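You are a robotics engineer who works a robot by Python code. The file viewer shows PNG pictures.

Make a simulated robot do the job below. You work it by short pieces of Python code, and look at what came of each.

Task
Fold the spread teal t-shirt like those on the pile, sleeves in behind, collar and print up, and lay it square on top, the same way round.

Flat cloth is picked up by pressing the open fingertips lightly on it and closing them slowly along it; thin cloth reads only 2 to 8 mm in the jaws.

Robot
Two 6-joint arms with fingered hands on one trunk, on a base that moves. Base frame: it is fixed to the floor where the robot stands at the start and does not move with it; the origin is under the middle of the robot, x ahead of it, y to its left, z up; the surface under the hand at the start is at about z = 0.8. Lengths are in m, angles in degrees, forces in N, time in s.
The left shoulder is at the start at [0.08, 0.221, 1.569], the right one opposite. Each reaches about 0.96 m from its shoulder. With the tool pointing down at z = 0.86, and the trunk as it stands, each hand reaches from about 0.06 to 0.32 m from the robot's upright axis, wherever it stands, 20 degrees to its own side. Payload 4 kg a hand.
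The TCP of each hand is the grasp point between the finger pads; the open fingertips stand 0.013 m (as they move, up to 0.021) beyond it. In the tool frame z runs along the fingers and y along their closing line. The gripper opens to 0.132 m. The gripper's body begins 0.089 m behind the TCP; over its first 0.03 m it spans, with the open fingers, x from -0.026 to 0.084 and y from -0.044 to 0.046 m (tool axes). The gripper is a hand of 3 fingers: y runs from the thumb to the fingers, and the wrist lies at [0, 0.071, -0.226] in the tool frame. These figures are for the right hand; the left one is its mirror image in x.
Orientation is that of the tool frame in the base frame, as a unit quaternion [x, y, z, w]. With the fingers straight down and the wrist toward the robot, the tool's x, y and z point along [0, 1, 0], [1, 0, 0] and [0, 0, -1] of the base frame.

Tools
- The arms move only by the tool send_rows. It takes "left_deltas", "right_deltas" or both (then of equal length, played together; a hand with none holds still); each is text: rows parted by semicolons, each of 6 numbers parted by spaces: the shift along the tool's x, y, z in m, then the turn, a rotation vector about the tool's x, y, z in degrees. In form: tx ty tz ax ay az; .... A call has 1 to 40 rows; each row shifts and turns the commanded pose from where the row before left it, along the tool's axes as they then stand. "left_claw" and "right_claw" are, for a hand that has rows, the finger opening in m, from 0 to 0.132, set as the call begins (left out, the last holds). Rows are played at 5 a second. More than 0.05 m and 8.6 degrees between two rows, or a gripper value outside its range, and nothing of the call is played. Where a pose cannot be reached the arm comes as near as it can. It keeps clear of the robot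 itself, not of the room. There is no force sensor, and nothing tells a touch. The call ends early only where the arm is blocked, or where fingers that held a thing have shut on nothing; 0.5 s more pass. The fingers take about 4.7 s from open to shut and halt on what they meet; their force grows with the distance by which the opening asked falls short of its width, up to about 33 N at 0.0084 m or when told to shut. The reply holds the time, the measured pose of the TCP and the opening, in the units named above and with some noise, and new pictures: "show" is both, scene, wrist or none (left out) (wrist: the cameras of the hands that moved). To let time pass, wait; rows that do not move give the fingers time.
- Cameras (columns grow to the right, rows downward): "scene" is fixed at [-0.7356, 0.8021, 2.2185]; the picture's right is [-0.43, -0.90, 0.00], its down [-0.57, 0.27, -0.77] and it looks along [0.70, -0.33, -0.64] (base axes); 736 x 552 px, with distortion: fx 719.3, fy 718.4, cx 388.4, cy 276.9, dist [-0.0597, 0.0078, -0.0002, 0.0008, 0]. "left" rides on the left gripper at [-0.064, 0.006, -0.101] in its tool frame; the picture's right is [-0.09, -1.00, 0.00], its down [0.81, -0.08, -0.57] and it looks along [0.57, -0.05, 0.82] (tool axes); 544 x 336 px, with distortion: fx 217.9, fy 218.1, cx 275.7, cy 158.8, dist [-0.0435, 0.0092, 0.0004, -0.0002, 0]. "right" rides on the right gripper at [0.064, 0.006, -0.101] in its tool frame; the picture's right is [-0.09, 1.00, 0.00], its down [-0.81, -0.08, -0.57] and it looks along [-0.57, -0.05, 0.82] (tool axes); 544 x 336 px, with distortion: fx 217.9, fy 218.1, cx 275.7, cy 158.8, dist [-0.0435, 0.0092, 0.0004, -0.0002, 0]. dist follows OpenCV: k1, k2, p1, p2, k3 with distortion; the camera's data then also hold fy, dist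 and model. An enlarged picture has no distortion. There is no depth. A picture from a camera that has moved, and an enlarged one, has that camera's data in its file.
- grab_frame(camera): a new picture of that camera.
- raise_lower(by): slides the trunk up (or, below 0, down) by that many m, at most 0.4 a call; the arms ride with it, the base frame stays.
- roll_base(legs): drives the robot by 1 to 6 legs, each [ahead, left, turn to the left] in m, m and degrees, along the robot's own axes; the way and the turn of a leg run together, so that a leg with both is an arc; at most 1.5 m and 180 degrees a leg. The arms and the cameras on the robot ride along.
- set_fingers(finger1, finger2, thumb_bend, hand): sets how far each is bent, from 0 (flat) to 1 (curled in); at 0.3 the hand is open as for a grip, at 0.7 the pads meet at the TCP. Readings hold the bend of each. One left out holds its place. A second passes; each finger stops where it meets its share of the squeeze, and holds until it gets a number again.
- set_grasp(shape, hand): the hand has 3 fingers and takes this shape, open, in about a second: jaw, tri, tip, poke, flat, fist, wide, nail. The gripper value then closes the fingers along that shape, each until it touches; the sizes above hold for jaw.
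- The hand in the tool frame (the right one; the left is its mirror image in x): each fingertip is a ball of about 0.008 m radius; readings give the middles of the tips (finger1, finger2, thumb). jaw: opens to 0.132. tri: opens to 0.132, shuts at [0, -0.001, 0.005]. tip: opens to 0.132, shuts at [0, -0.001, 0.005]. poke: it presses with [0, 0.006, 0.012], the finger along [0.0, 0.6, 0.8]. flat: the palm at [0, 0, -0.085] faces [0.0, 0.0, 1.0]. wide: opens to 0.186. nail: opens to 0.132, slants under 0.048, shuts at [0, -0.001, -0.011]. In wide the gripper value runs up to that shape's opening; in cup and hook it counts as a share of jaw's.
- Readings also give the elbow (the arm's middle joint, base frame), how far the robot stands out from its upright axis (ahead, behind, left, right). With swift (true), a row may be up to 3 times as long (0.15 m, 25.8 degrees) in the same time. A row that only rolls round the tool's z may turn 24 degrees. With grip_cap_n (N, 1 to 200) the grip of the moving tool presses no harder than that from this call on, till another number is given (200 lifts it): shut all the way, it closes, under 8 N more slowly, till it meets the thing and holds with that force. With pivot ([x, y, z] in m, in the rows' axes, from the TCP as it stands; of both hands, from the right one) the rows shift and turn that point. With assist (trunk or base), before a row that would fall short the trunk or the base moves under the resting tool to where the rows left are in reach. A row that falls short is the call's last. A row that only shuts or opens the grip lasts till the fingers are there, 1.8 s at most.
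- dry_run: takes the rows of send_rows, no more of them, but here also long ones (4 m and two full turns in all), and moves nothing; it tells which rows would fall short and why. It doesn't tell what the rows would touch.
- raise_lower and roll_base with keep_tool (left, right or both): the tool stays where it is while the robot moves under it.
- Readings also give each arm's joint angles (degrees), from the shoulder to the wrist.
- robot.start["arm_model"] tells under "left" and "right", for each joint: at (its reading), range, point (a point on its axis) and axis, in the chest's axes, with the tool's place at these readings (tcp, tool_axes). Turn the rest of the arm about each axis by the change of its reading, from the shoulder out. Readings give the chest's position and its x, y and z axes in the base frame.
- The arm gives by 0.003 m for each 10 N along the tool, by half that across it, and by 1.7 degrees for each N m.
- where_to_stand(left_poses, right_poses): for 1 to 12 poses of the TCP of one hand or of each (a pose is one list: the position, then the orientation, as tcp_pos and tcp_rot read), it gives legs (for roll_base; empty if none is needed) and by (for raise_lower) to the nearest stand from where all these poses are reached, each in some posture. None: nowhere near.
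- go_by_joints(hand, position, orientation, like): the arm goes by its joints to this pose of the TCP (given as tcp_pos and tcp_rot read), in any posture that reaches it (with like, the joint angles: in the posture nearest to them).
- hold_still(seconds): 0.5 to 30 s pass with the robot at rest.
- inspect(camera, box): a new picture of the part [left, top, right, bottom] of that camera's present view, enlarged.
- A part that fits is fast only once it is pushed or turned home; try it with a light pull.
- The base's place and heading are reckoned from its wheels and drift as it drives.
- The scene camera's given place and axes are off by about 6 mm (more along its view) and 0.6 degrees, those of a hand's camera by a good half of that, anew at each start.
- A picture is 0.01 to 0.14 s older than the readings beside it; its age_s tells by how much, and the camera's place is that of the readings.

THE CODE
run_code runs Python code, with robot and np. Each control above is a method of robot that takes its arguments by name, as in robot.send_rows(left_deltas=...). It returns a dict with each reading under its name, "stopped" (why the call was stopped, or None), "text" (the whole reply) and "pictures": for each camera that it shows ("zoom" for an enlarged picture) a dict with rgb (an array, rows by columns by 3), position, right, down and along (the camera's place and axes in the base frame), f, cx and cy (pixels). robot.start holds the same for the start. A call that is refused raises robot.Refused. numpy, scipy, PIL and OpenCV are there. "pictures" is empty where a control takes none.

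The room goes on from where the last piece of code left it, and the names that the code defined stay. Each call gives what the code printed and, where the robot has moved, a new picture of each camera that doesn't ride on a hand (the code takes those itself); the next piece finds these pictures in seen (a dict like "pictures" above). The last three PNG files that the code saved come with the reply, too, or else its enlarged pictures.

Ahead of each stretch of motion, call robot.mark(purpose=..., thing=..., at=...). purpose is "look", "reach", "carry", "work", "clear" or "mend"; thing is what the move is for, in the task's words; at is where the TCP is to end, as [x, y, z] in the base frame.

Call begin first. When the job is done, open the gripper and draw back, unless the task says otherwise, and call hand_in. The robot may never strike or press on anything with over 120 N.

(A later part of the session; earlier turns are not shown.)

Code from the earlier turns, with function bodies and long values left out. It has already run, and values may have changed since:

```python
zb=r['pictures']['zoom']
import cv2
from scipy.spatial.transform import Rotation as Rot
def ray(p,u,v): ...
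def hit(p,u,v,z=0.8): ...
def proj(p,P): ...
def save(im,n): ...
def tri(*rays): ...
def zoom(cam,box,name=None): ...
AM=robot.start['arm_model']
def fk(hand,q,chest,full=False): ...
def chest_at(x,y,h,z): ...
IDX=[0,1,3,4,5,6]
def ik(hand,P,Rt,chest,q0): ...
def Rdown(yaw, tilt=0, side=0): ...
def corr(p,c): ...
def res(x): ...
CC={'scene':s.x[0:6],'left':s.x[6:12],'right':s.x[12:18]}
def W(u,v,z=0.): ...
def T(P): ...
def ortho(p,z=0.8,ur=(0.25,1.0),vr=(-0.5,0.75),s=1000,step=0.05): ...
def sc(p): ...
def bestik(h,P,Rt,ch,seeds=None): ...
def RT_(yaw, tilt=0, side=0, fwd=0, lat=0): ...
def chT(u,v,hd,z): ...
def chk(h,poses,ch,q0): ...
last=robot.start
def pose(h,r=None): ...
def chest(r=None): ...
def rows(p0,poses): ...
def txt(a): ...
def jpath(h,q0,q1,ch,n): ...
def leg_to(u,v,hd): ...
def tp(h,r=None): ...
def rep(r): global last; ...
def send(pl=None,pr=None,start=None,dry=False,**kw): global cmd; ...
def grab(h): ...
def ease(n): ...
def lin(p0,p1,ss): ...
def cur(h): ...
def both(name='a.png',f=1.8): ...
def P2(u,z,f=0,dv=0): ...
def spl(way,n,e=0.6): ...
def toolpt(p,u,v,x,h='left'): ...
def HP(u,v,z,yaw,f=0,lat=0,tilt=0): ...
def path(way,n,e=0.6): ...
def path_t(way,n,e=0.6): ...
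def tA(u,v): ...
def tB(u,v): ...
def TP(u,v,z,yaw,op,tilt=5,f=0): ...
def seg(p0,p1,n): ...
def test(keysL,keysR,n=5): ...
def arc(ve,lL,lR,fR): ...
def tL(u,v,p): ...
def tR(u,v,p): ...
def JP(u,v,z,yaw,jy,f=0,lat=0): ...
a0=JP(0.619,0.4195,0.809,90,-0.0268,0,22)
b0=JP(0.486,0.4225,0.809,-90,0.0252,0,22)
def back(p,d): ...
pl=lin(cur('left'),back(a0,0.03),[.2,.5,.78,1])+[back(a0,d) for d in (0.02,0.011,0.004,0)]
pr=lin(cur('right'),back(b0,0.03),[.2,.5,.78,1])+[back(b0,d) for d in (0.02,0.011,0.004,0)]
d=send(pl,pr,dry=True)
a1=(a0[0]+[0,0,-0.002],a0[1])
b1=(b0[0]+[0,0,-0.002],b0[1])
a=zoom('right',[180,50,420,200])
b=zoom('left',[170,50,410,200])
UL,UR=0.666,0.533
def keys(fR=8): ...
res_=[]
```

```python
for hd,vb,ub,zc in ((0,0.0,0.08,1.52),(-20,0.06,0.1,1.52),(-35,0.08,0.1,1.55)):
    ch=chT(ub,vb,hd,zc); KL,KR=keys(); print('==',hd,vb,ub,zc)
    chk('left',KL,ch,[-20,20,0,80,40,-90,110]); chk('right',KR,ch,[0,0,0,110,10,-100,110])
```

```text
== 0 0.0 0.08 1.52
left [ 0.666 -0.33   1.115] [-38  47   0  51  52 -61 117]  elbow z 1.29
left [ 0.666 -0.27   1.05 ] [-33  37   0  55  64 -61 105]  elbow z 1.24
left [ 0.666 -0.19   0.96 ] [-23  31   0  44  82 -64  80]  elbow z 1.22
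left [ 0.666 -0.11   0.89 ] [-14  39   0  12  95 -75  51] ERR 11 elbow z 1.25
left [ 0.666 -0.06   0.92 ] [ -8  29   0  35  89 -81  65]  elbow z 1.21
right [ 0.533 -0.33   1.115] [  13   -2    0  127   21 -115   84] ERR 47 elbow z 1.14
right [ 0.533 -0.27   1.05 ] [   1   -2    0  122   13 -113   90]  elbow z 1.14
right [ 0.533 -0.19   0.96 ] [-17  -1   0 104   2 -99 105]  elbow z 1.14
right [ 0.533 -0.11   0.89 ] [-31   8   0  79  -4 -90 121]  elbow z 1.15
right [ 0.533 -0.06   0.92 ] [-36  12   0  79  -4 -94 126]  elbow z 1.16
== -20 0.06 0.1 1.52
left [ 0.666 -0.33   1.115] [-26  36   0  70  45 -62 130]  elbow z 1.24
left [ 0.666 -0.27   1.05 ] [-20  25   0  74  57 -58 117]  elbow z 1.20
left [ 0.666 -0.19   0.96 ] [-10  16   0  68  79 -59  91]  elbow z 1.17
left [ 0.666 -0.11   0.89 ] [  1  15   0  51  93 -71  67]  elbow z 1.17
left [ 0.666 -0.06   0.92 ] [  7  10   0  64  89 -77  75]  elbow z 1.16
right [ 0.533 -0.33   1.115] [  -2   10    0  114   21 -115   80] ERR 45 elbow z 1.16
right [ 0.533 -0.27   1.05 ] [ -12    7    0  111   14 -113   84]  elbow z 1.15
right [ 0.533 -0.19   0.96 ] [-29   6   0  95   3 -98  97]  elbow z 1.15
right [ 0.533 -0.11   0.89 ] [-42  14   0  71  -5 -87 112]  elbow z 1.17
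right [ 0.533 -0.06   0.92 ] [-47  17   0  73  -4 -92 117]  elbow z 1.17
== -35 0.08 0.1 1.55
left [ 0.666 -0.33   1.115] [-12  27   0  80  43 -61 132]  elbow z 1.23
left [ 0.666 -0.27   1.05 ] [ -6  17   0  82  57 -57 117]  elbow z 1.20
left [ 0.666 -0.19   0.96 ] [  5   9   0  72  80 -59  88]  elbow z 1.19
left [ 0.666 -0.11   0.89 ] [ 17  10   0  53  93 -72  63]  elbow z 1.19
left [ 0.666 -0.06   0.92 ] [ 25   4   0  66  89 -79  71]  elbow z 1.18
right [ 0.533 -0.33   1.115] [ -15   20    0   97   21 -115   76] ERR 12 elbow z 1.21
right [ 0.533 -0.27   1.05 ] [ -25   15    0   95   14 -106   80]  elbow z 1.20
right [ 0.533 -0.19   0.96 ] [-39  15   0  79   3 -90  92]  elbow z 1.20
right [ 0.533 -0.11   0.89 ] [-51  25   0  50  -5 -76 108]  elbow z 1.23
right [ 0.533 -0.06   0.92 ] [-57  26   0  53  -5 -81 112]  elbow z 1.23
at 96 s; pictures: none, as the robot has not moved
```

```python
def keys(fR=22,yR=-98,lat1=-45):
    ks=[(-0.335,1.105,-26,1),(-0.28,1.06,-30,0.8),(-0.19,0.96,-37,0.3),(-0.105,0.89,lat1,0),(-0.055,0.92,lat1,0)]
    return [HP(UL,v,z,90,0,l) for v,z,l,k in ks],[HP(UR,v,z,-90+(yR+90)*k,fR*k,l) for v,z,l,k in ks]
def to_now(p,ub,vb,hd,zc):
    cp,cR=chT(ub,vb,hd,zc); x,y,h=last['robot x, y, heading']
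    Rn=Rot.from_euler('z',h,degrees=True).as_matrix(); pn=np.array([x,y,last['chest position'][2]])+Rn@[0.008,0,0]
    M=Rn@cR.T; return (M@(p[0]-cp)+pn,M@p[1])
for ub,vb,hd,zc in ((0.11,0.0,0,1.53),(0.11,0.0,0,1.55),(0.11,0.03,-12,1.55)):
  for fR,yR in ((18,-95),(24,-98)):
    KL,KR=keys(fR,yR)
    KL=[HP(UL,-0.1,1.115,90,0,-10)]+KL; KR=[HP(UR,-0.1,1.115,-90,15,-10)]+KR
    print('==',ub,vb,hd,zc,fR,yR,test([to_now(p,ub,vb,hd,zc) for p in KL],[to_now(p,ub,vb,hd,zc) for p in KR],6))
ch=chT(0.11,0,0,1.54); KL,KR=keys(); chk('left',KL,ch,[-20,20,0,80,40,-90,110]); chk('right',KR,ch,[0,0,0,110,10,-100,110])
for p in KR[:2]:
    q,e=ik('right',*p,ch,[0,0,0,110,10,-100,110]); print([T(x).round(3) for x in fk('right',q,ch,True)[2]])
```

```text
== 0.11 0.0 0 1.53 18 -95 every row is in reach
== 0.11 0.0 0 1.53 24 -98 every row is in reach
== 0.11 0.0 0 1.55 18 -95 left hand would fall short: row 30 (row 30: the arm is stretched; short by 0.019 m and 1.0 degrees; another posture of the arm reaches the last pose; with assist the robot looks for a place from which the rows are in reach)
== 0.11 0.0 0 1.55 24 -98 left hand would fall short: row 30 (row 30: the arm is stretched; short by 0.019 m and 1.0 degrees; another posture of the arm reaches the last pose; with assist the robot looks for a place from which the rows are in reach)
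== 0.11 0.03 -12 1.55 18 -95 every row is in reach
== 0.11 0.03 -12 1.55 24 -98 every row is in reach
left [ 0.666 -0.335  1.105] [-40  40   0  56  57 -57 115]  elbow z 1.28
left [ 0.666 -0.28   1.06 ] [-35  32   0  60  65 -59 106]  elbow z 1.24
left [ 0.666 -0.19   0.96 ] [-25  26   0  49  83 -63  80]  elbow z 1.22
left [ 0.666 -0.105  0.89 ] [-14  36   0  12  96 -76  48] ERR 6 elbow z 1.26
left [ 0.666 -0.055  0.92 ] [ -8  24   0  40  89 -81  64]  elbow z 1.21
right [ 0.533 -0.335  1.105] [  19  -13    0  136   23 -105   75]  elbow z 1.17
right [ 0.533 -0.28   1.06 ] [  3 -15   0 130  12 -98  86]  elbow z 1.17
right [ 0.533 -0.19   0.96 ] [-19  -8   0 107   1 -92 107]  elbow z 1.16
right [ 0.533 -0.105  0.89 ] [-34   5   0  79  -4 -87 124]  elbow z 1.17
right [ 0.533 -0.055  0.92 ] [-39   9   0  79  -4 -92 129]  elbow z 1.18
[array([ 0.192, -0.222,  1.644]), array([ 0.192, -0.222,  1.54 ]), array([ 0.169, -0.213,  1.431]), array([ 0.149, -0.206,  1.166]), array([ 0.255, -0.243,  1.194]), array([ 0.439, -0.308,  1.32 ]), array([ 0.465, -0.289,  1.258])]
[array([ 0.192, -0.222,  1.644]), array([ 0.192, -0.222,  1.54 ]), array([ 0.163, -0.22 ,  1.432]), array([ 0.132, -0.219,  1.168]), array([ 0.247, -0.224,  1.18 ]), array([ 0.457, -0.235,  1.279]), array([ 0.478, -0.221,  1.214])]
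at 96 s; pictures: scene
```

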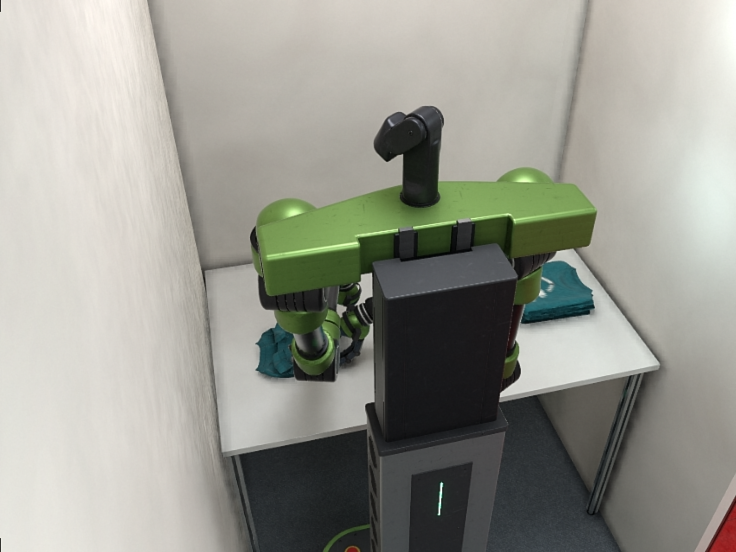

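```python
robot.mark(purpose='carry',thing='folded t-shirt onto the pile',at=W(0.666,-0.105,0.89).tolist())
cl,cr=T(cur('left')[0]),T(cur('right')[0])
pl=path([(*cl,90,0,22),(0.6195,0.444,0.86,90,0,18),(0.62,0.435,0.92,90,0,9),(0.6205,0.40,0.975,90,0,0)],14)
pr=path([(*cr,-90,0,22),(0.486,0.4455,0.86,-90,3,18),(0.4855,0.4355,0.92,-90,8,9),(0.485,0.40,0.975,-90,12,0)],14)
d=send(pl,pr,dry=True)
if 'every row' in d['text']:
    r=send(pl,pr); L25,R25=both('b.png'); zz=zoom('scene',[245,270,385,390],'c.png')
```

```text
left rows 14 max 0.0154 2.4
right rows 14 max 0.0155 2.74
every row is in reach
left fingertips at the last pose, as now bent (base frame): [[0.699, 0.28, 0.97], [0.676, 0.285, 0.969], [0.684, 0.264, 0.972]]
right fingertips at the last pose, as now bent (base frame): [[0.565, 0.295, 0.972], [0.542, 0.299, 0.968], [0.556, 0.313, 0.971]]
t 99.6 stopped None base [0.0768 0.3488] 0.3 chest z 1.3781
  left [0.6207 0.3997 0.975 ] yaw 89.7 z [-0.002  0.002 -1.   ] open 0.0045 q [-12.0, 20.3, 0.0, 104.2, 41.7, -109.2, 121.3] 
     tips [[-0.0124, 0.0095, 0.0049], [0.0122, 0.0078, 0.0068], [-0.0002, -0.0102, 0.0022]] [0.7, 0.7, 0.68]
  right [0.4863 0.4016 0.9751] yaw -90.3 z [ 0.204  0.001 -0.979] open 0.0 q [-36.6, 3.2, 0.0, 126.8, 24.8, -95.1, 133.0] 
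     tips [[0.0118, 0.004, 0.0059], [-0.0122, 0.0051, 0.0044], [0.0002, -0.0126, 0.0033]] [0.71, 0.71, 0.68]
at 100 s; pictures: scene, b.png, c.png
```

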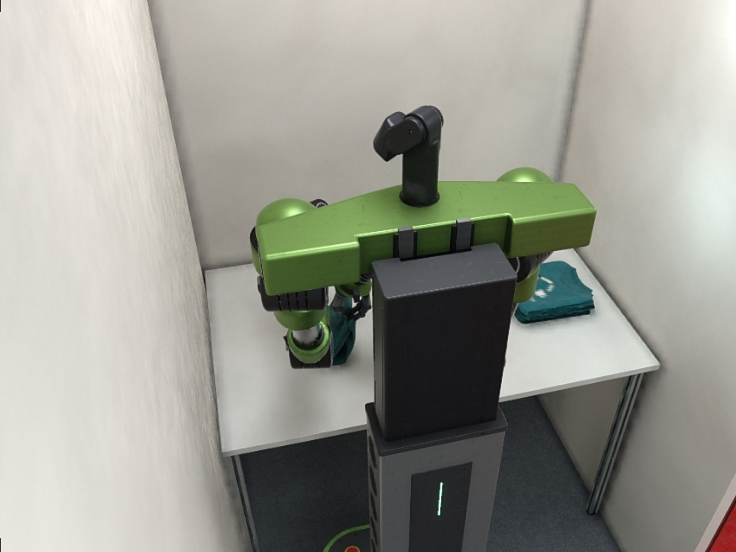

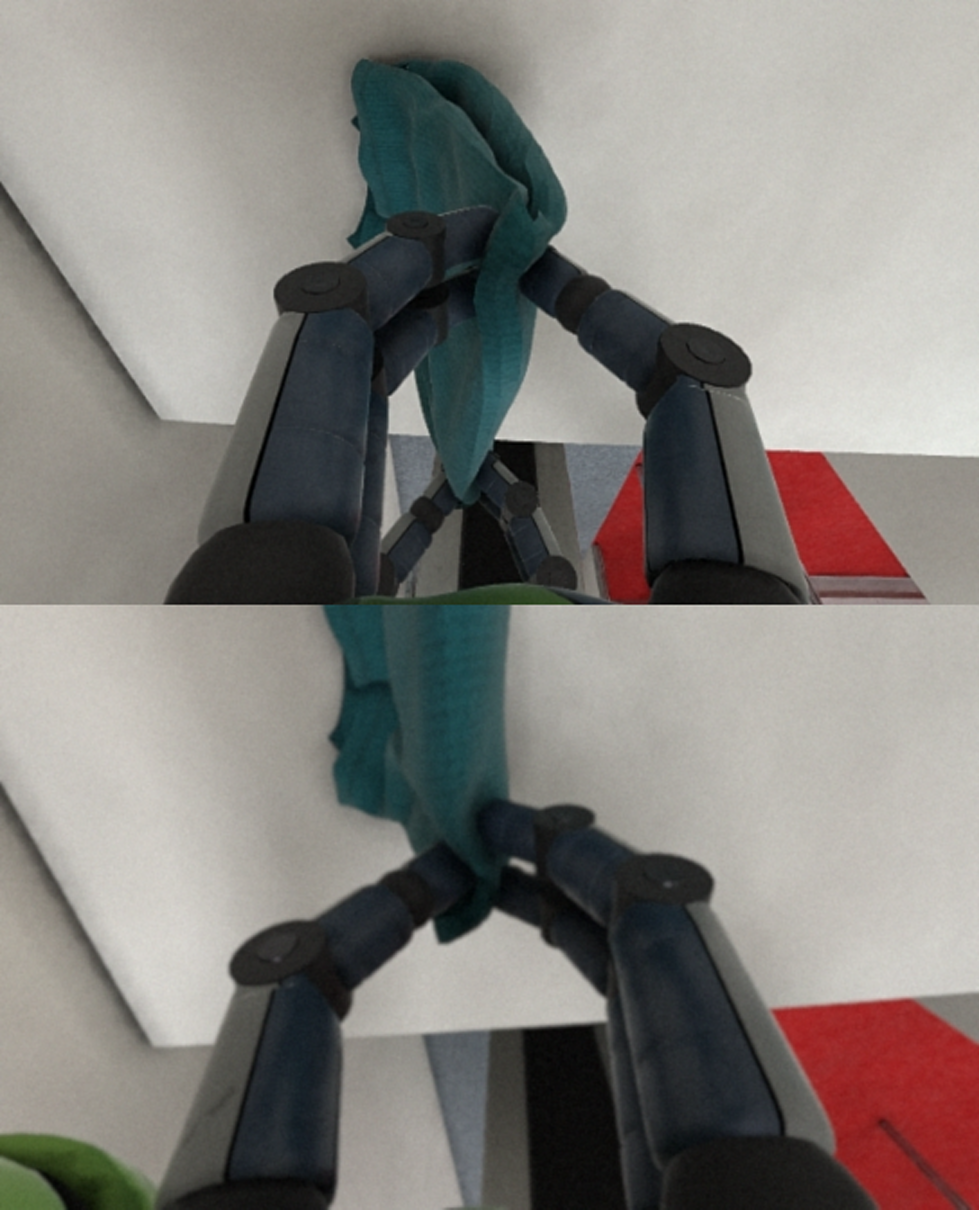

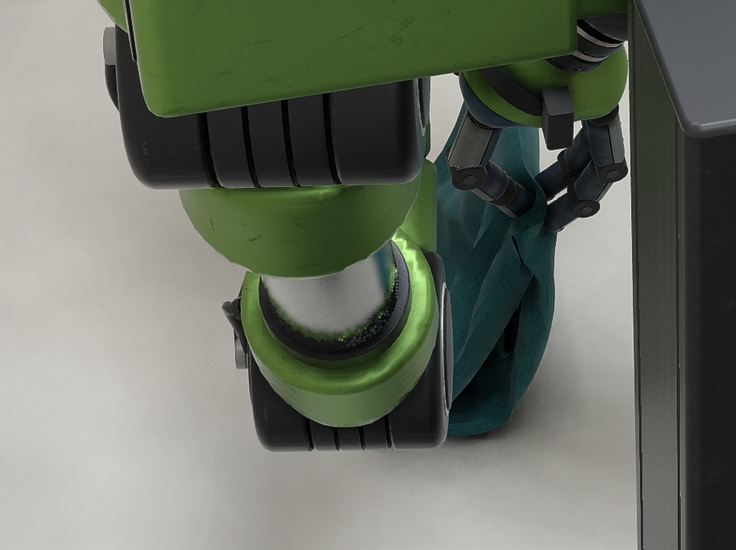

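```python
r=robot.raise_lower(by=0.145); rep(r); cmd={}
L26,R26=both('b.png'); zz=zoom('scene',[290,230,400,380],'c.png')
```

```text
t 102.1 stopped None base [0.0768 0.3488] 0.3 chest z 1.5237
  left [0.6207 0.3993 1.1197] yaw 89.9 z [-0.002  0.002 -1.   ] open 0.0045 q [-12.0, 20.2, 0.0, 104.1, 41.7, -109.0, 121.2] 
     tips [[-0.0124, 0.0095, 0.0049], [0.0122, 0.0078, 0.0068], [-0.0002, -0.0102, 0.0022]] [0.7, 0.7, 0.68]
  right [0.4863 0.401  1.1193] yaw -90.3 z [ 0.204  0.001 -0.979] open 0.0 q [-36.6, 3.0, 0.0, 126.7, 24.9, -94.8, 132.8] 
     tips [[0.0118, 0.004, 0.0059], [-0.0122, 0.0051, 0.0044], [0.0002, -0.0126, 0.0033]] [0.71, 0.71, 0.68]
at 103 s; pictures: scene, b.png, c.png
```

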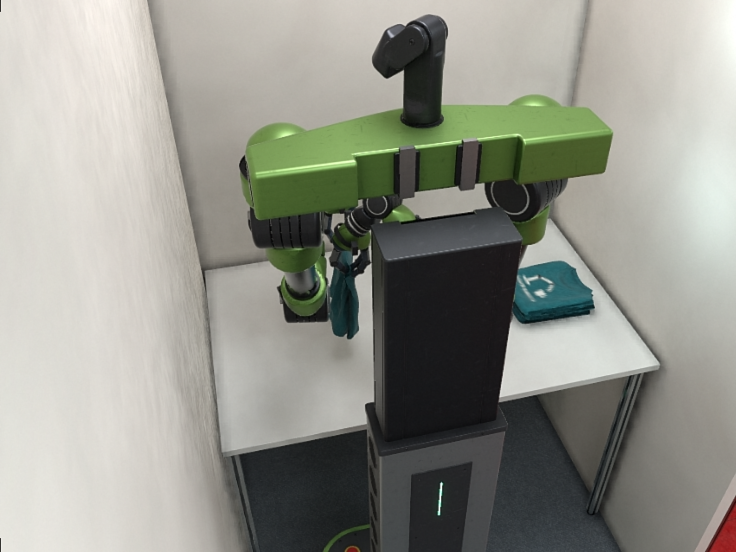

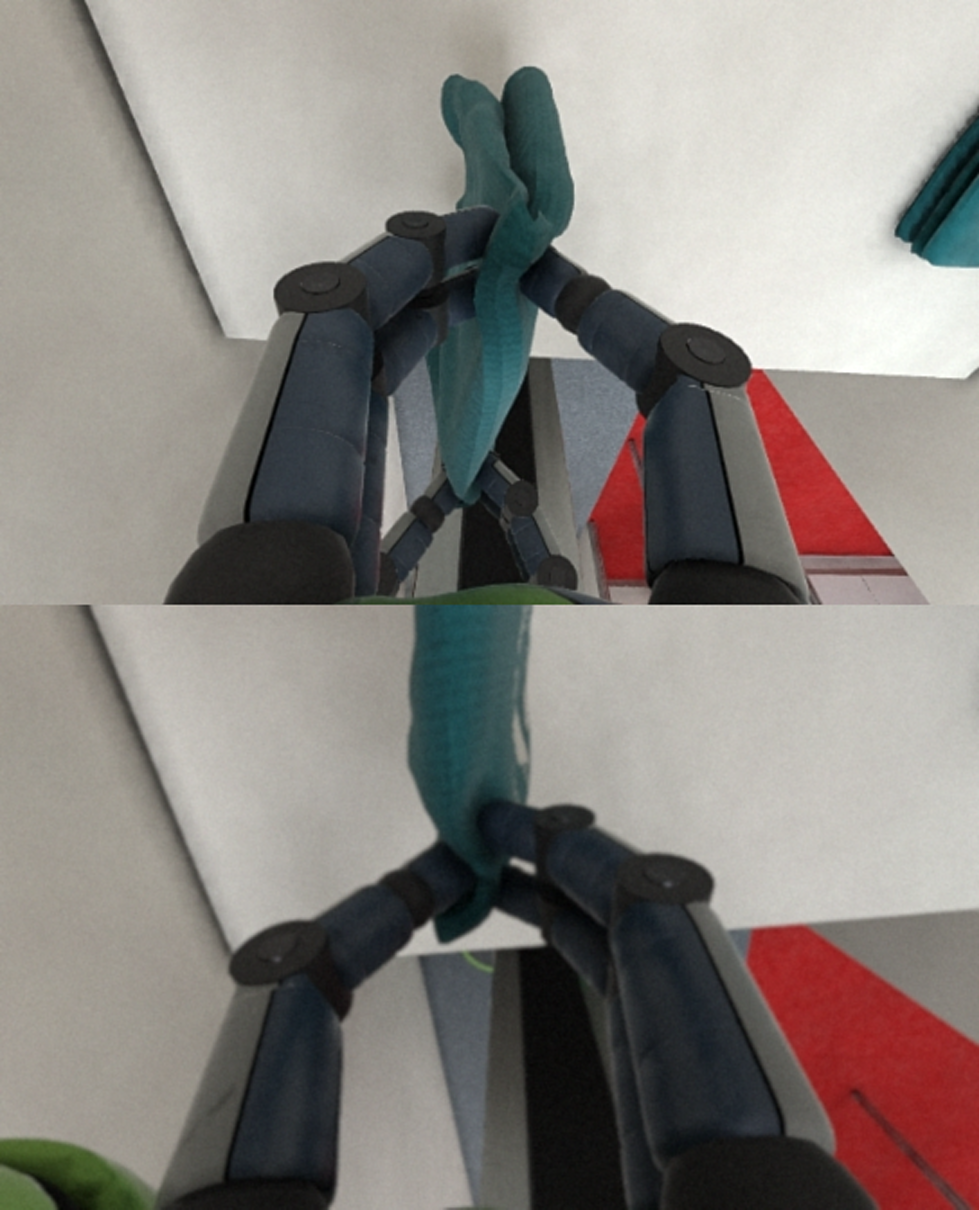

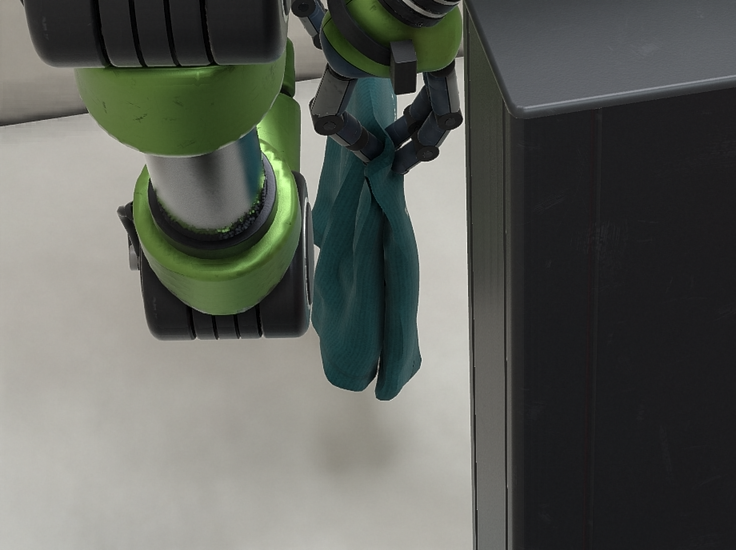

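```python
zS=sc(zz)
def atu(p,px,py,u):
    o,d=ray(p,px,py); o,d=T(o),T(d); return o+d*(u-o[0])/d[0]
for n,px,py,u in [('print bottom',385,400,0.46),('hem bottom',355,391,0.46),('collar tip?',421,366,0.51)]: print(n,atu(zS,px,py,u))
lg=leg_to(0.12,0.0,0); print(lg)
r=robot.roll_base(legs=[lg]); rep(r); cmd={}
L27,R27=both('b.png'); zz=zoom('scene',[400,170,620,350],'c.png')
```

```text
print bottom [0.46   0.4141 0.9137]
hem bottom [0.46   0.4352 0.9276]
collar tip? [0.51   0.3773 0.8925]
[0.04230845669577563, -0.34894719454578876, -0.28932936623171557]
t 108.8 stopped None base [ 0.1237 -0.006 ] 0.6 chest z 1.5236
  left [0.662  0.0493 1.1201] yaw 90.0 z [-0.004  0.004 -1.   ] open 0.0045 q [-11.9, 20.3, 0.0, 104.2, 41.7, -109.2, 121.2] 
     tips [[-0.0124, 0.0095, 0.0049], [0.0122, 0.0078, 0.0068], [-0.0002, -0.0102, 0.0022]] [0.7, 0.7, 0.68]
  right [0.5271 0.0506 1.1199] yaw -90.2 z [ 0.204  0.001 -0.979] open 0.0 q [-36.7, 3.1, 0.0, 126.8, 24.8, -94.9, 133.0] 
     tips [[0.0118, 0.004, 0.0059], [-0.0122, 0.0051, 0.0044], [0.0002, -0.0126, 0.0033]] [0.71, 0.71, 0.68]
at 110 s; pictures: scene, b.png, c.png
```

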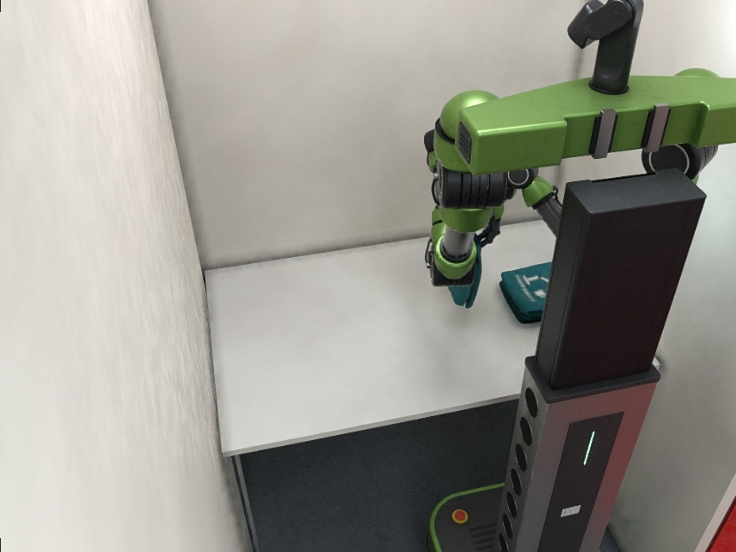

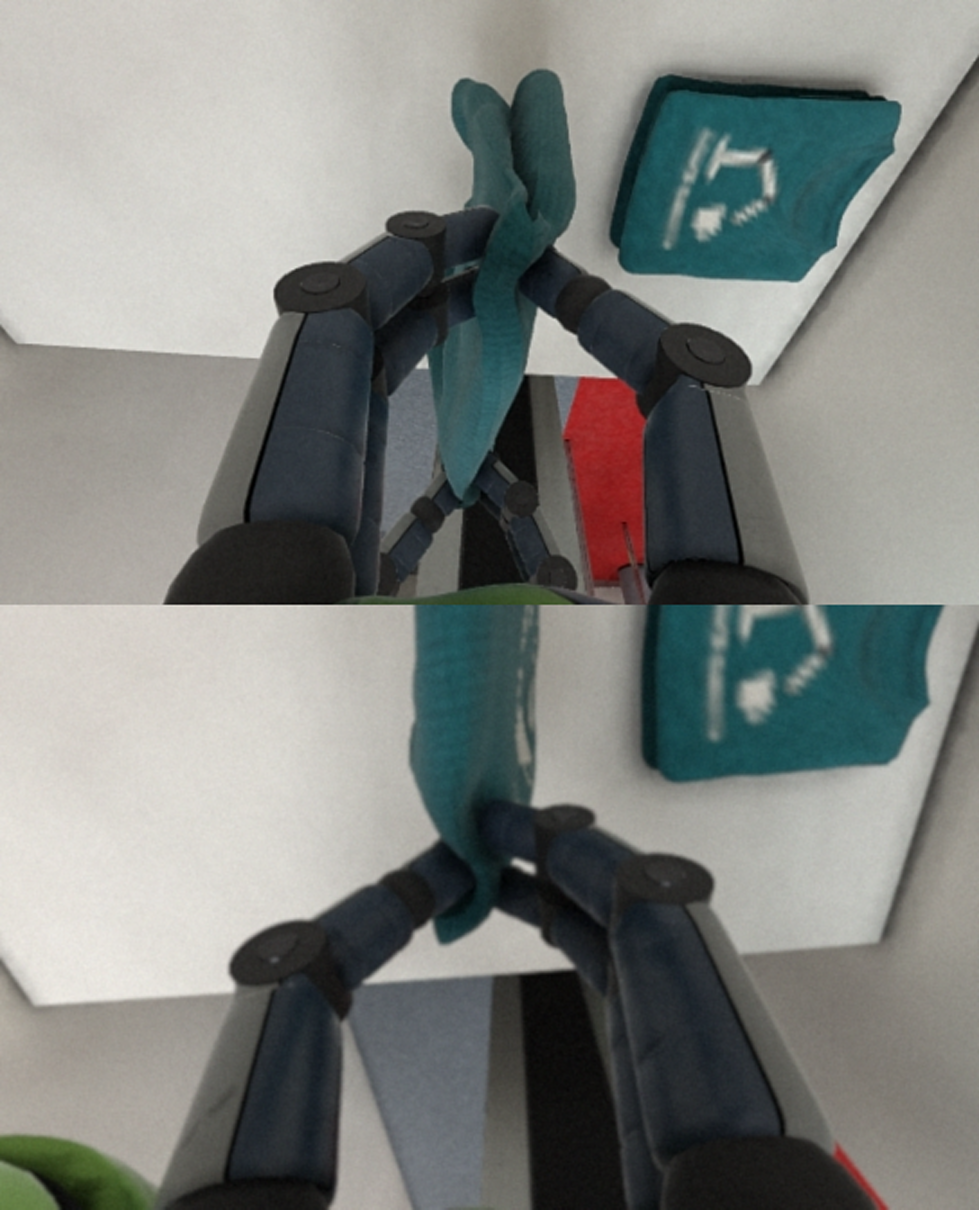

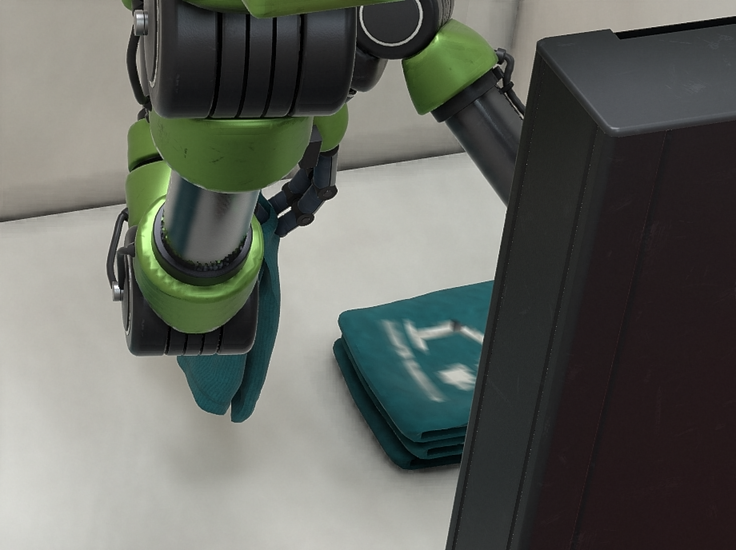

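```python
zP=corr(zoom('left',[325,25,515,175]),CC['left'])
save(np.hstack([ortho(zP,0.856,(0.45,0.75),(-0.40,-0.04),1800),ortho(R27,0.856,(0.45,0.75),(-0.40,-0.04),1800)]),'a.png')
save(ortho(L27,0.80,(0.2,0.8),(-0.5,0.0),1200),'b.png')
zS=sc(zz)
for n,px,py in [('print bottom',238,421),('hem bottom',222,414)]:
    for u in (0.50,0.51): print(n,atu(zS,px,py,u))
print(T(hit(L27,762/1.8,384/1.8)),T(hit(R27,880/1.8,(941-605)/1.8)))
P,e=tri(tL(768,160,L27),ray(zb_:=sc(zb),309,206)); print('pj1',T(P),e)
P,e=tri(tL(772,198,L27),tR(829,648,R27)); print('pj2',T(P),e)
```

```text
print bottom [0.5    0.0754 0.914 ]
print bottom [0.51   0.0712 0.9044]
hem bottom [0.5    0.0913 0.9259]
hem bottom [0.51   0.0873 0.9164]
[ 0.2758 -0.4183  0.8   ] [ 0.2717 -0.4171  0.8   ]
pj1 [ 0.6409 -0.2066  0.8561] [np.float64(0.00011162965885653995), np.float64(0.00011162965885650168)]
pj2 [ 0.6049 -0.2298  0.8571] [np.float64(0.0009736702486670579), np.float64(0.0009736702486671052)]
at 111 s; pictures: a.png, b.png
```

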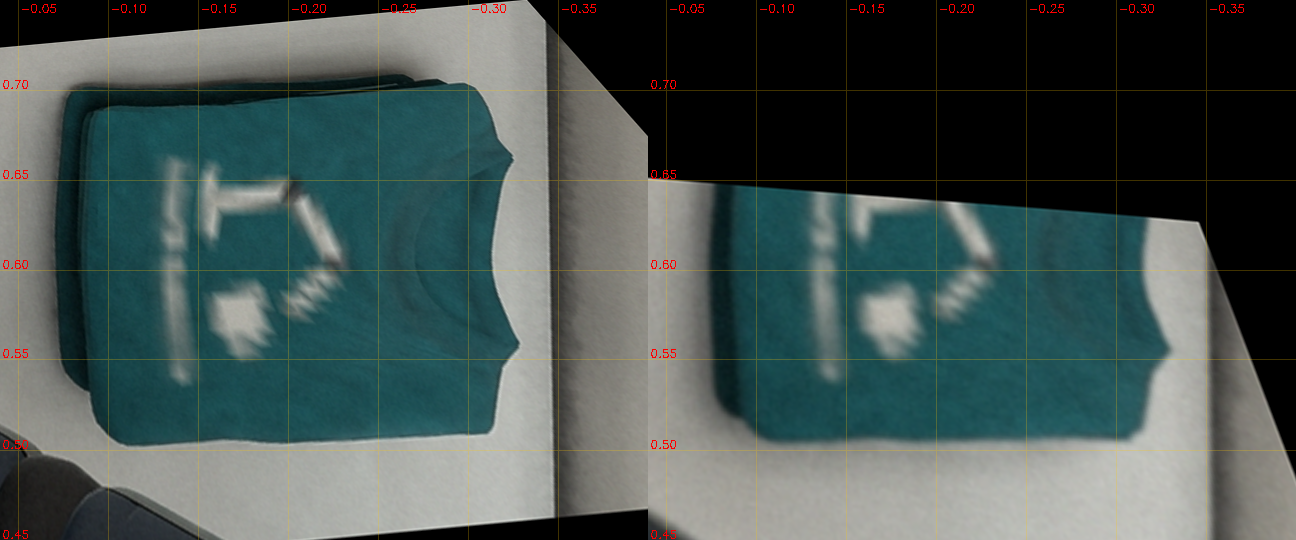

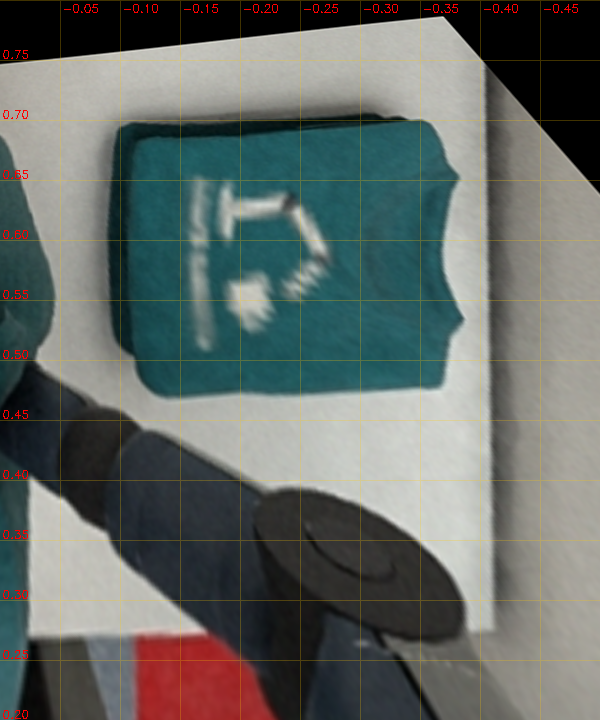

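```python
UL,UR=0.668,0.534
def mk(ws,n,e=0.6):
    return path([(UL+du,v,z,90,0,l) for v,z,l,f,y,du in ws],n,e), path([(UR+du,v,z,y,f,l) for v,z,l,f,y,du in ws],n,e)
w1=[(0.05,1.12,0,12,-90,-0.0065),(-0.1,1.122,-10,15,-91,0),(-0.26,1.118,-22,19,-94,0),(-0.32,1.108,-26,20,-95,0),(-0.335,1.085,-27,20,-95,0)]
w2=[(-0.335,1.085,-27,20,-95,0),(-0.331,1.064,-28,18,-95,0),(-0.312,1.042,-30,16,-94,0),(-0.26,1.003,-34,11,-93,0),(-0.19,0.95,-39,5,-91,0),(-0.135,0.905,-43,1,-90,0),(-0.106,0.885,-45,0,-90,0)]
pl1,pr1=mk(w1,20,0.8); pl2,pr2=mk(w2,20,0.6)
d=send(pl1+pl2,pr1+pr2,dry=True)
if 'every row' in d['text']:
    r=send(pl1,pr1); L28,R28=both('b.png')
```

```text
left rows 40 max 0.0279 2.15
right rows 40 max 0.0279 2.19
every row is in reach
left fingertips at the last pose, as now bent (base frame): [[0.648, -0.231, 0.875], [0.625, -0.228, 0.875], [0.634, -0.241, 0.89]]
right fingertips at the last pose, as now bent (base frame): [[0.514, -0.215, 0.884], [0.49, -0.21, 0.885], [0.504, -0.2, 0.874]]
t 115.8 stopped None base [ 0.1237 -0.0059] 0.6 chest z 1.5236
  left [ 0.6683 -0.3351  1.0856] yaw 90.2 z [ 0.008 -0.455 -0.891] open 0.0048 q [-39.9, 37.3, 0.0, 60.2, 56.7, -57.6, 115.5] 
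     tips [[-0.0123, 0.009, 0.0033], [0.0122, 0.0078, 0.0068], [0.0005, -0.0106, 0.0027]] [0.7, 0.7, 0.68]
  right [ 0.5341 -0.3352  1.0848] yaw -95.1 z [ 0.341 -0.424 -0.839] open 0.0 q [17.3, -13.4, 0.0, 136.5, 20.6, -108.0, 75.1] 
     tips [[0.0117, 0.0048, 0.006], [-0.0126, 0.0051, 0.0058], [-0.0005, -0.0097, 0.0041]] [0.71, 0.71, 0.68]
at 116 s; pictures: scene, b.png
```

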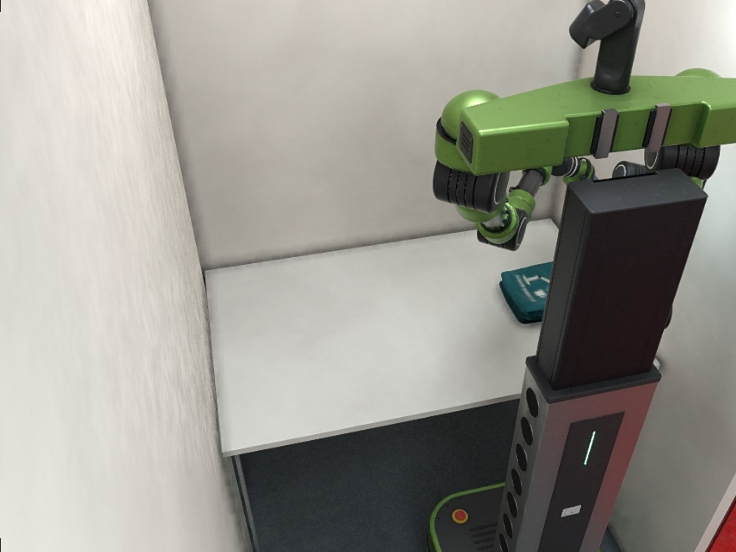

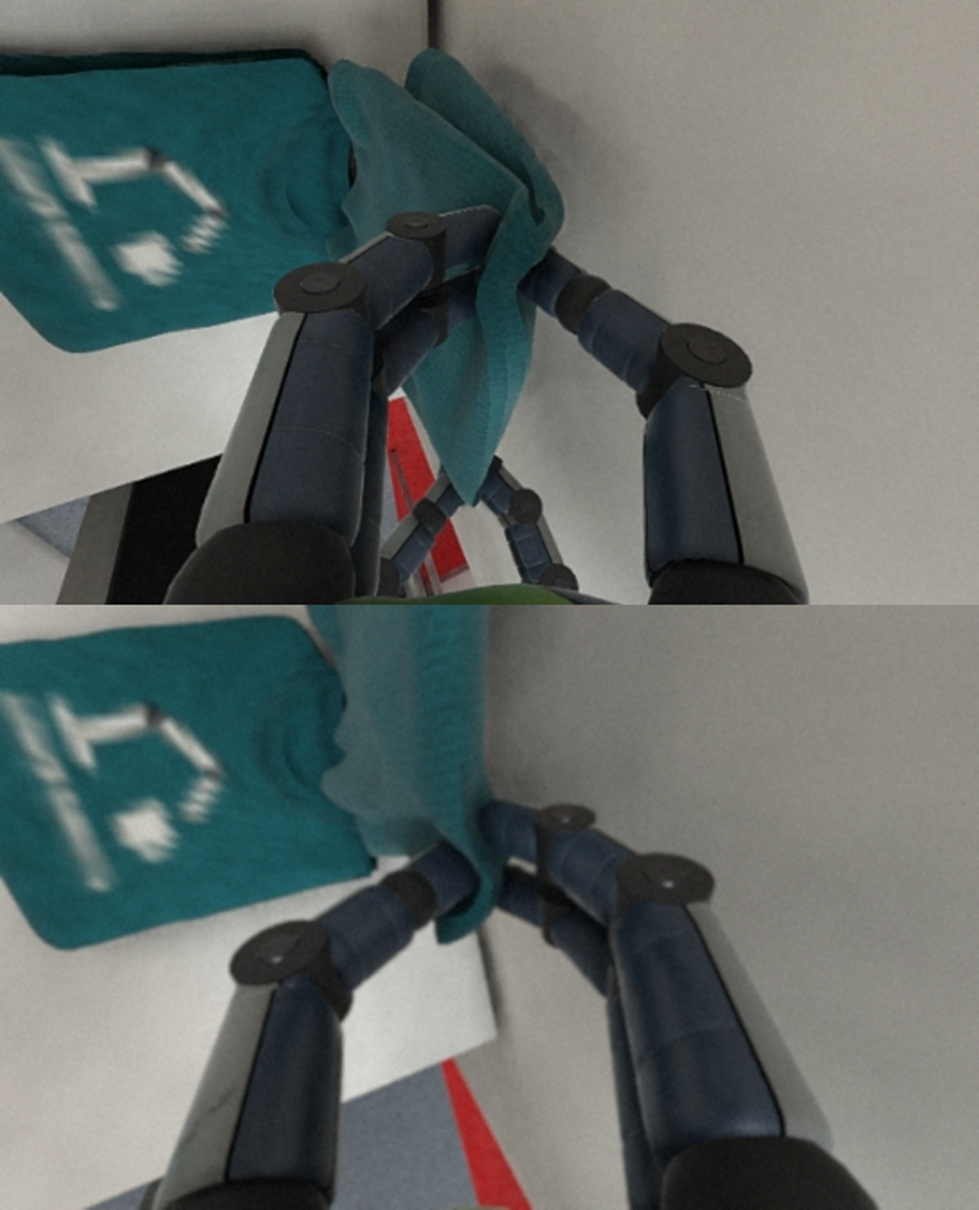

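```python
w2=[(-0.335,1.085,-27,20,-95,0),(-0.327,1.064,-28,18,-95,0),(-0.306,1.042,-30,16,-94,0),(-0.256,1.003,-34,11,-93,0),(-0.188,0.95,-39,5,-91,0),(-0.135,0.907,-43,1,-90,0),(-0.108,0.888,-45,0,-90,0)]
pl2,pr2=mk(w2,22,0.6)
r=send(pl2,pr2); L29,R29=both('b.png'); zz=zoom('scene',[470,235,570,335],'c.png')
save(np.hstack([ortho(L29,0.875,(0.45,0.75),(-0.40,-0.04),1800),ortho(R29,0.875,(0.45,0.75),(-0.40,-0.04),1800)]),'a.png')
```

```text
t 124.5 stopped None base [ 0.1237 -0.0059] 0.6 chest z 1.5236
  left [ 0.6688 -0.1079  0.888 ] yaw 90.2 z [ 0.002 -0.709 -0.705] open 0.0048 q [-14.0, 27.4, 0.0, 31.3, 93.0, -75.7, 58.8] 
     tips [[-0.0124, 0.0081, 0.004], [0.0122, 0.0078, 0.0068], [0.0005, -0.0106, 0.0027]] [0.7, 0.7, 0.68]
  right [ 0.533  -0.107   0.8885] yaw -90.0 z [ 0.002 -0.707 -0.707] open 0.0 q [-34.7, 3.3, 0.0, 84.2, -4.3, -90.3, 125.1] 
     tips [[0.0117, 0.0048, 0.006], [-0.0115, 0.0068, 0.0061], [0.0003, -0.0115, 0.0035]] [0.71, 0.71, 0.68]
at 125 s; pictures: scene, b.png, c.png, a.png
```

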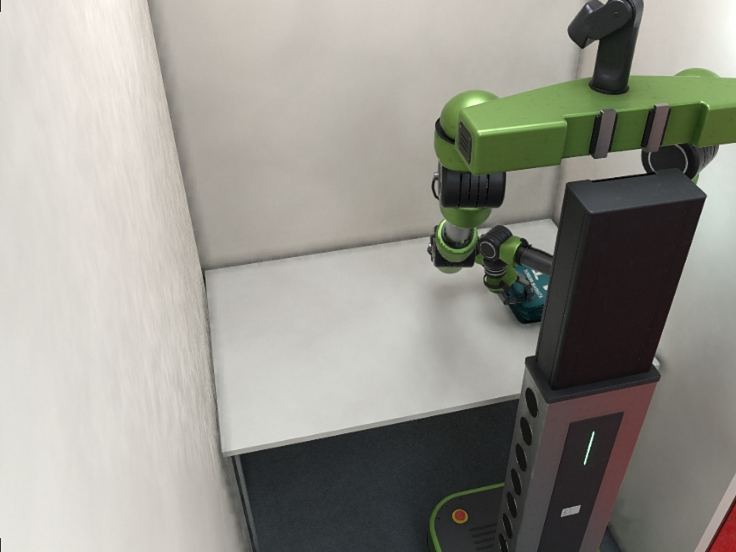

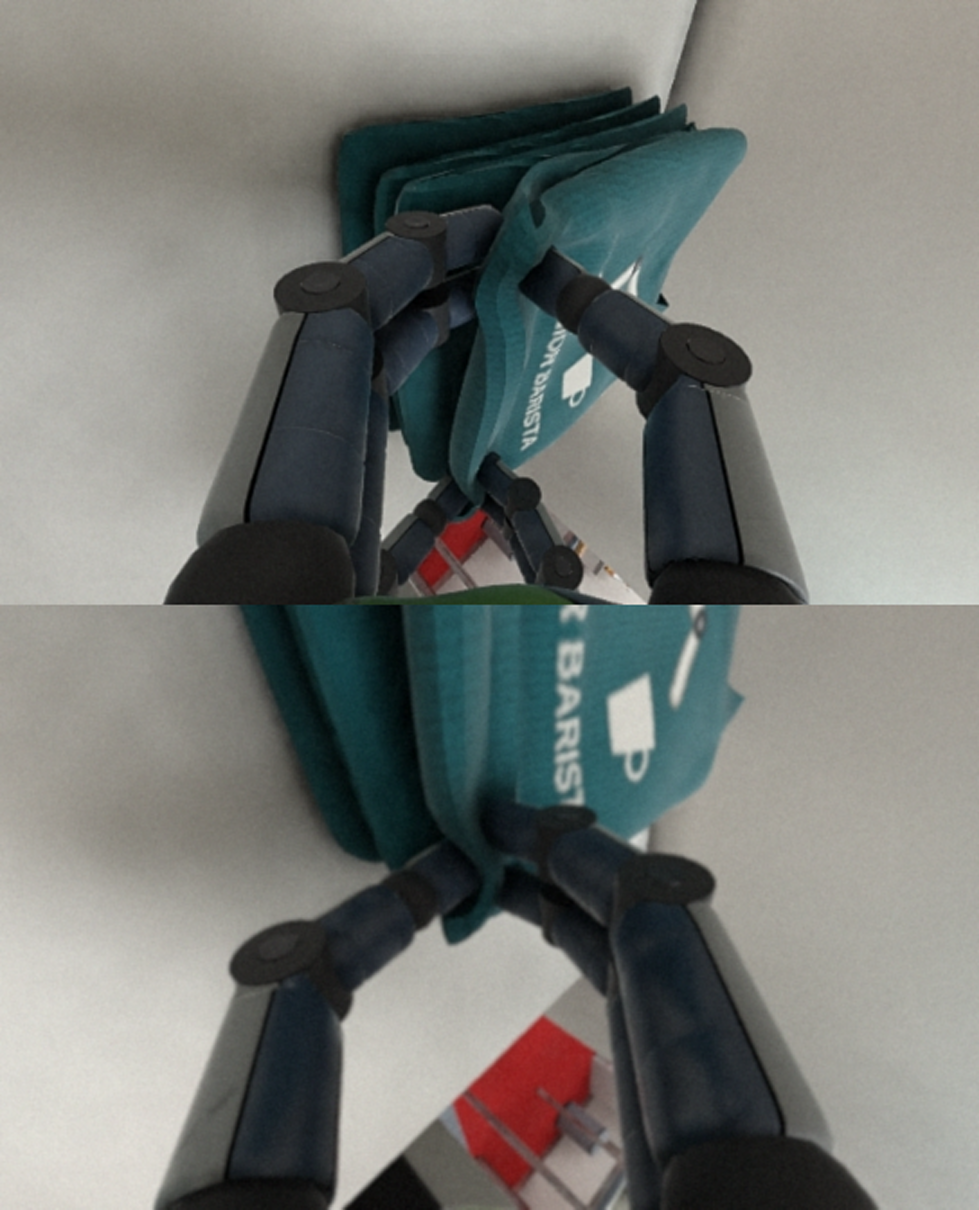

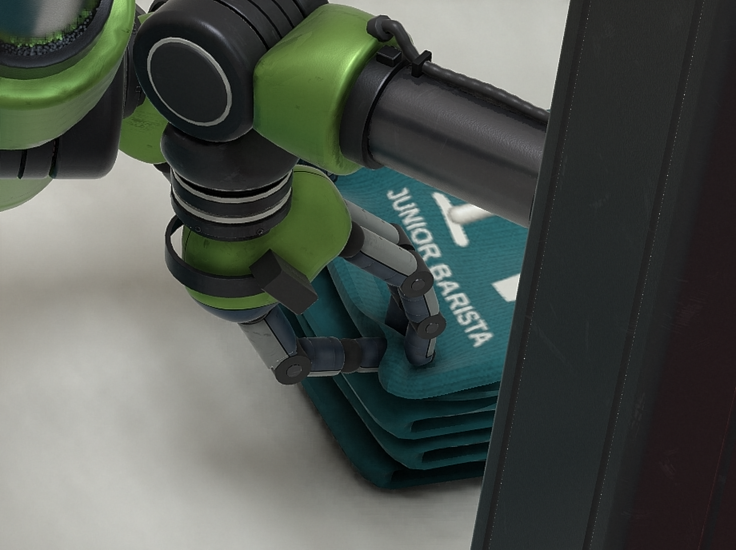

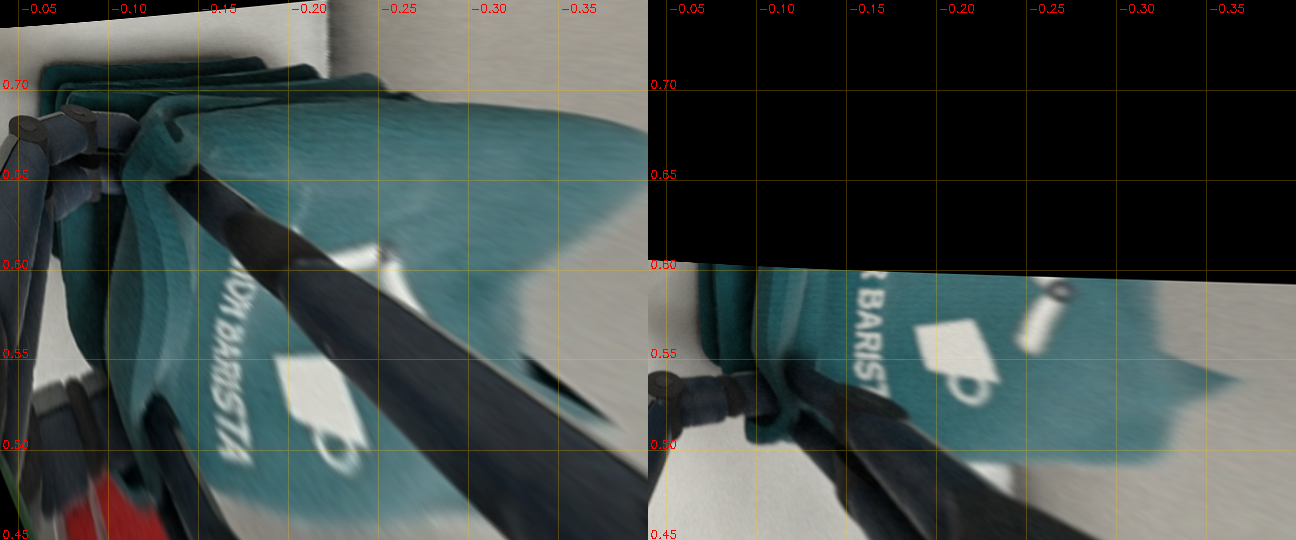

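```python
zS=sc(zz)
for n,rs in [('text A',[tL(527,445,L29),ray(zS,480,340)]),('text J',[tL(565,300,L29),ray(zS,397,196)]),('cup handle',[tL(575,400,L29),tR(636,765,R29)]),('cup corner',[tL(562,382,L29),tR(608,692,R29)]),('collar near',[tL(667,303,L29),tR(745,695,R29)]),('fold near corner',[tR(448,940,R29),ray(zS,385,385)])]:
    P,e=tri(*rs); print(n,T(P),np.round(e,4))
for n,(u,v) in [('far shoulder',(745,140)),('far edge mid',(600,160)),('far fold',(525,185)),('hem far corner',(695,125))]:
    print(n,[T(hit(L29,u/1.8,v/1.8,z))[:2].round(3).tolist() for z in (0.86,0.875,0.89,0.90)])
for n,(u,v) in [('near shoulder',(705,785)),('near edge',(640,833))]:
    print(n,[T(hit(R29,u/1.8,(v-605)/1.8,z))[:2].round(3).tolist() for z in (0.86,0.875,0.89)])
a=zoom('left',[260,30,440,190]); save(cv2.resize(a['rgb'],None,fx=2,fy=2,interpolation=cv2.INTER_CUBIC),'a.png')
b=zoom('right',[300,0,440,150]); save(cv2.resize(b['rgb'],None,fx=2,fy=2,interpolation=cv2.INTER_CUBIC),'b.png')
```

```text
text A [ 0.5238 -0.1532  0.8847] [0.0005 0.0005]
text J [ 0.6379 -0.1528  0.8893] [0.003 0.003]
cup handle [ 0.5445 -0.1866  0.8909] [0. 0.]
cup corner [ 0.5741 -0.1666  0.8886] [0.0001 0.0001]
collar near [ 0.5468 -0.3321  0.8847] [0.0004 0.0004]
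fold near corner [ 0.5097 -0.0947  0.878 ] [0.0012 0.0012]
far shoulder [[0.662, -0.472], [0.674, -0.402], [0.686, -0.332], [0.693, -0.285]]
far edge mid [[0.682, -0.202], [0.691, -0.174], [0.699, -0.147], [0.705, -0.128]]
far fold [[0.681, -0.146], [0.689, -0.128], [0.698, -0.109], [0.704, -0.096]]
hem far corner [[0.689, -0.318], [0.696, -0.272], [0.704, -0.226], [0.709, -0.196]]
near shoulder [[0.472, -0.372], [0.49, -0.324], [0.508, -0.276]]
near edge [[0.473, -0.264], [0.491, -0.232], [0.509, -0.2]]
at 125 s; pictures: a.png, b.png
```

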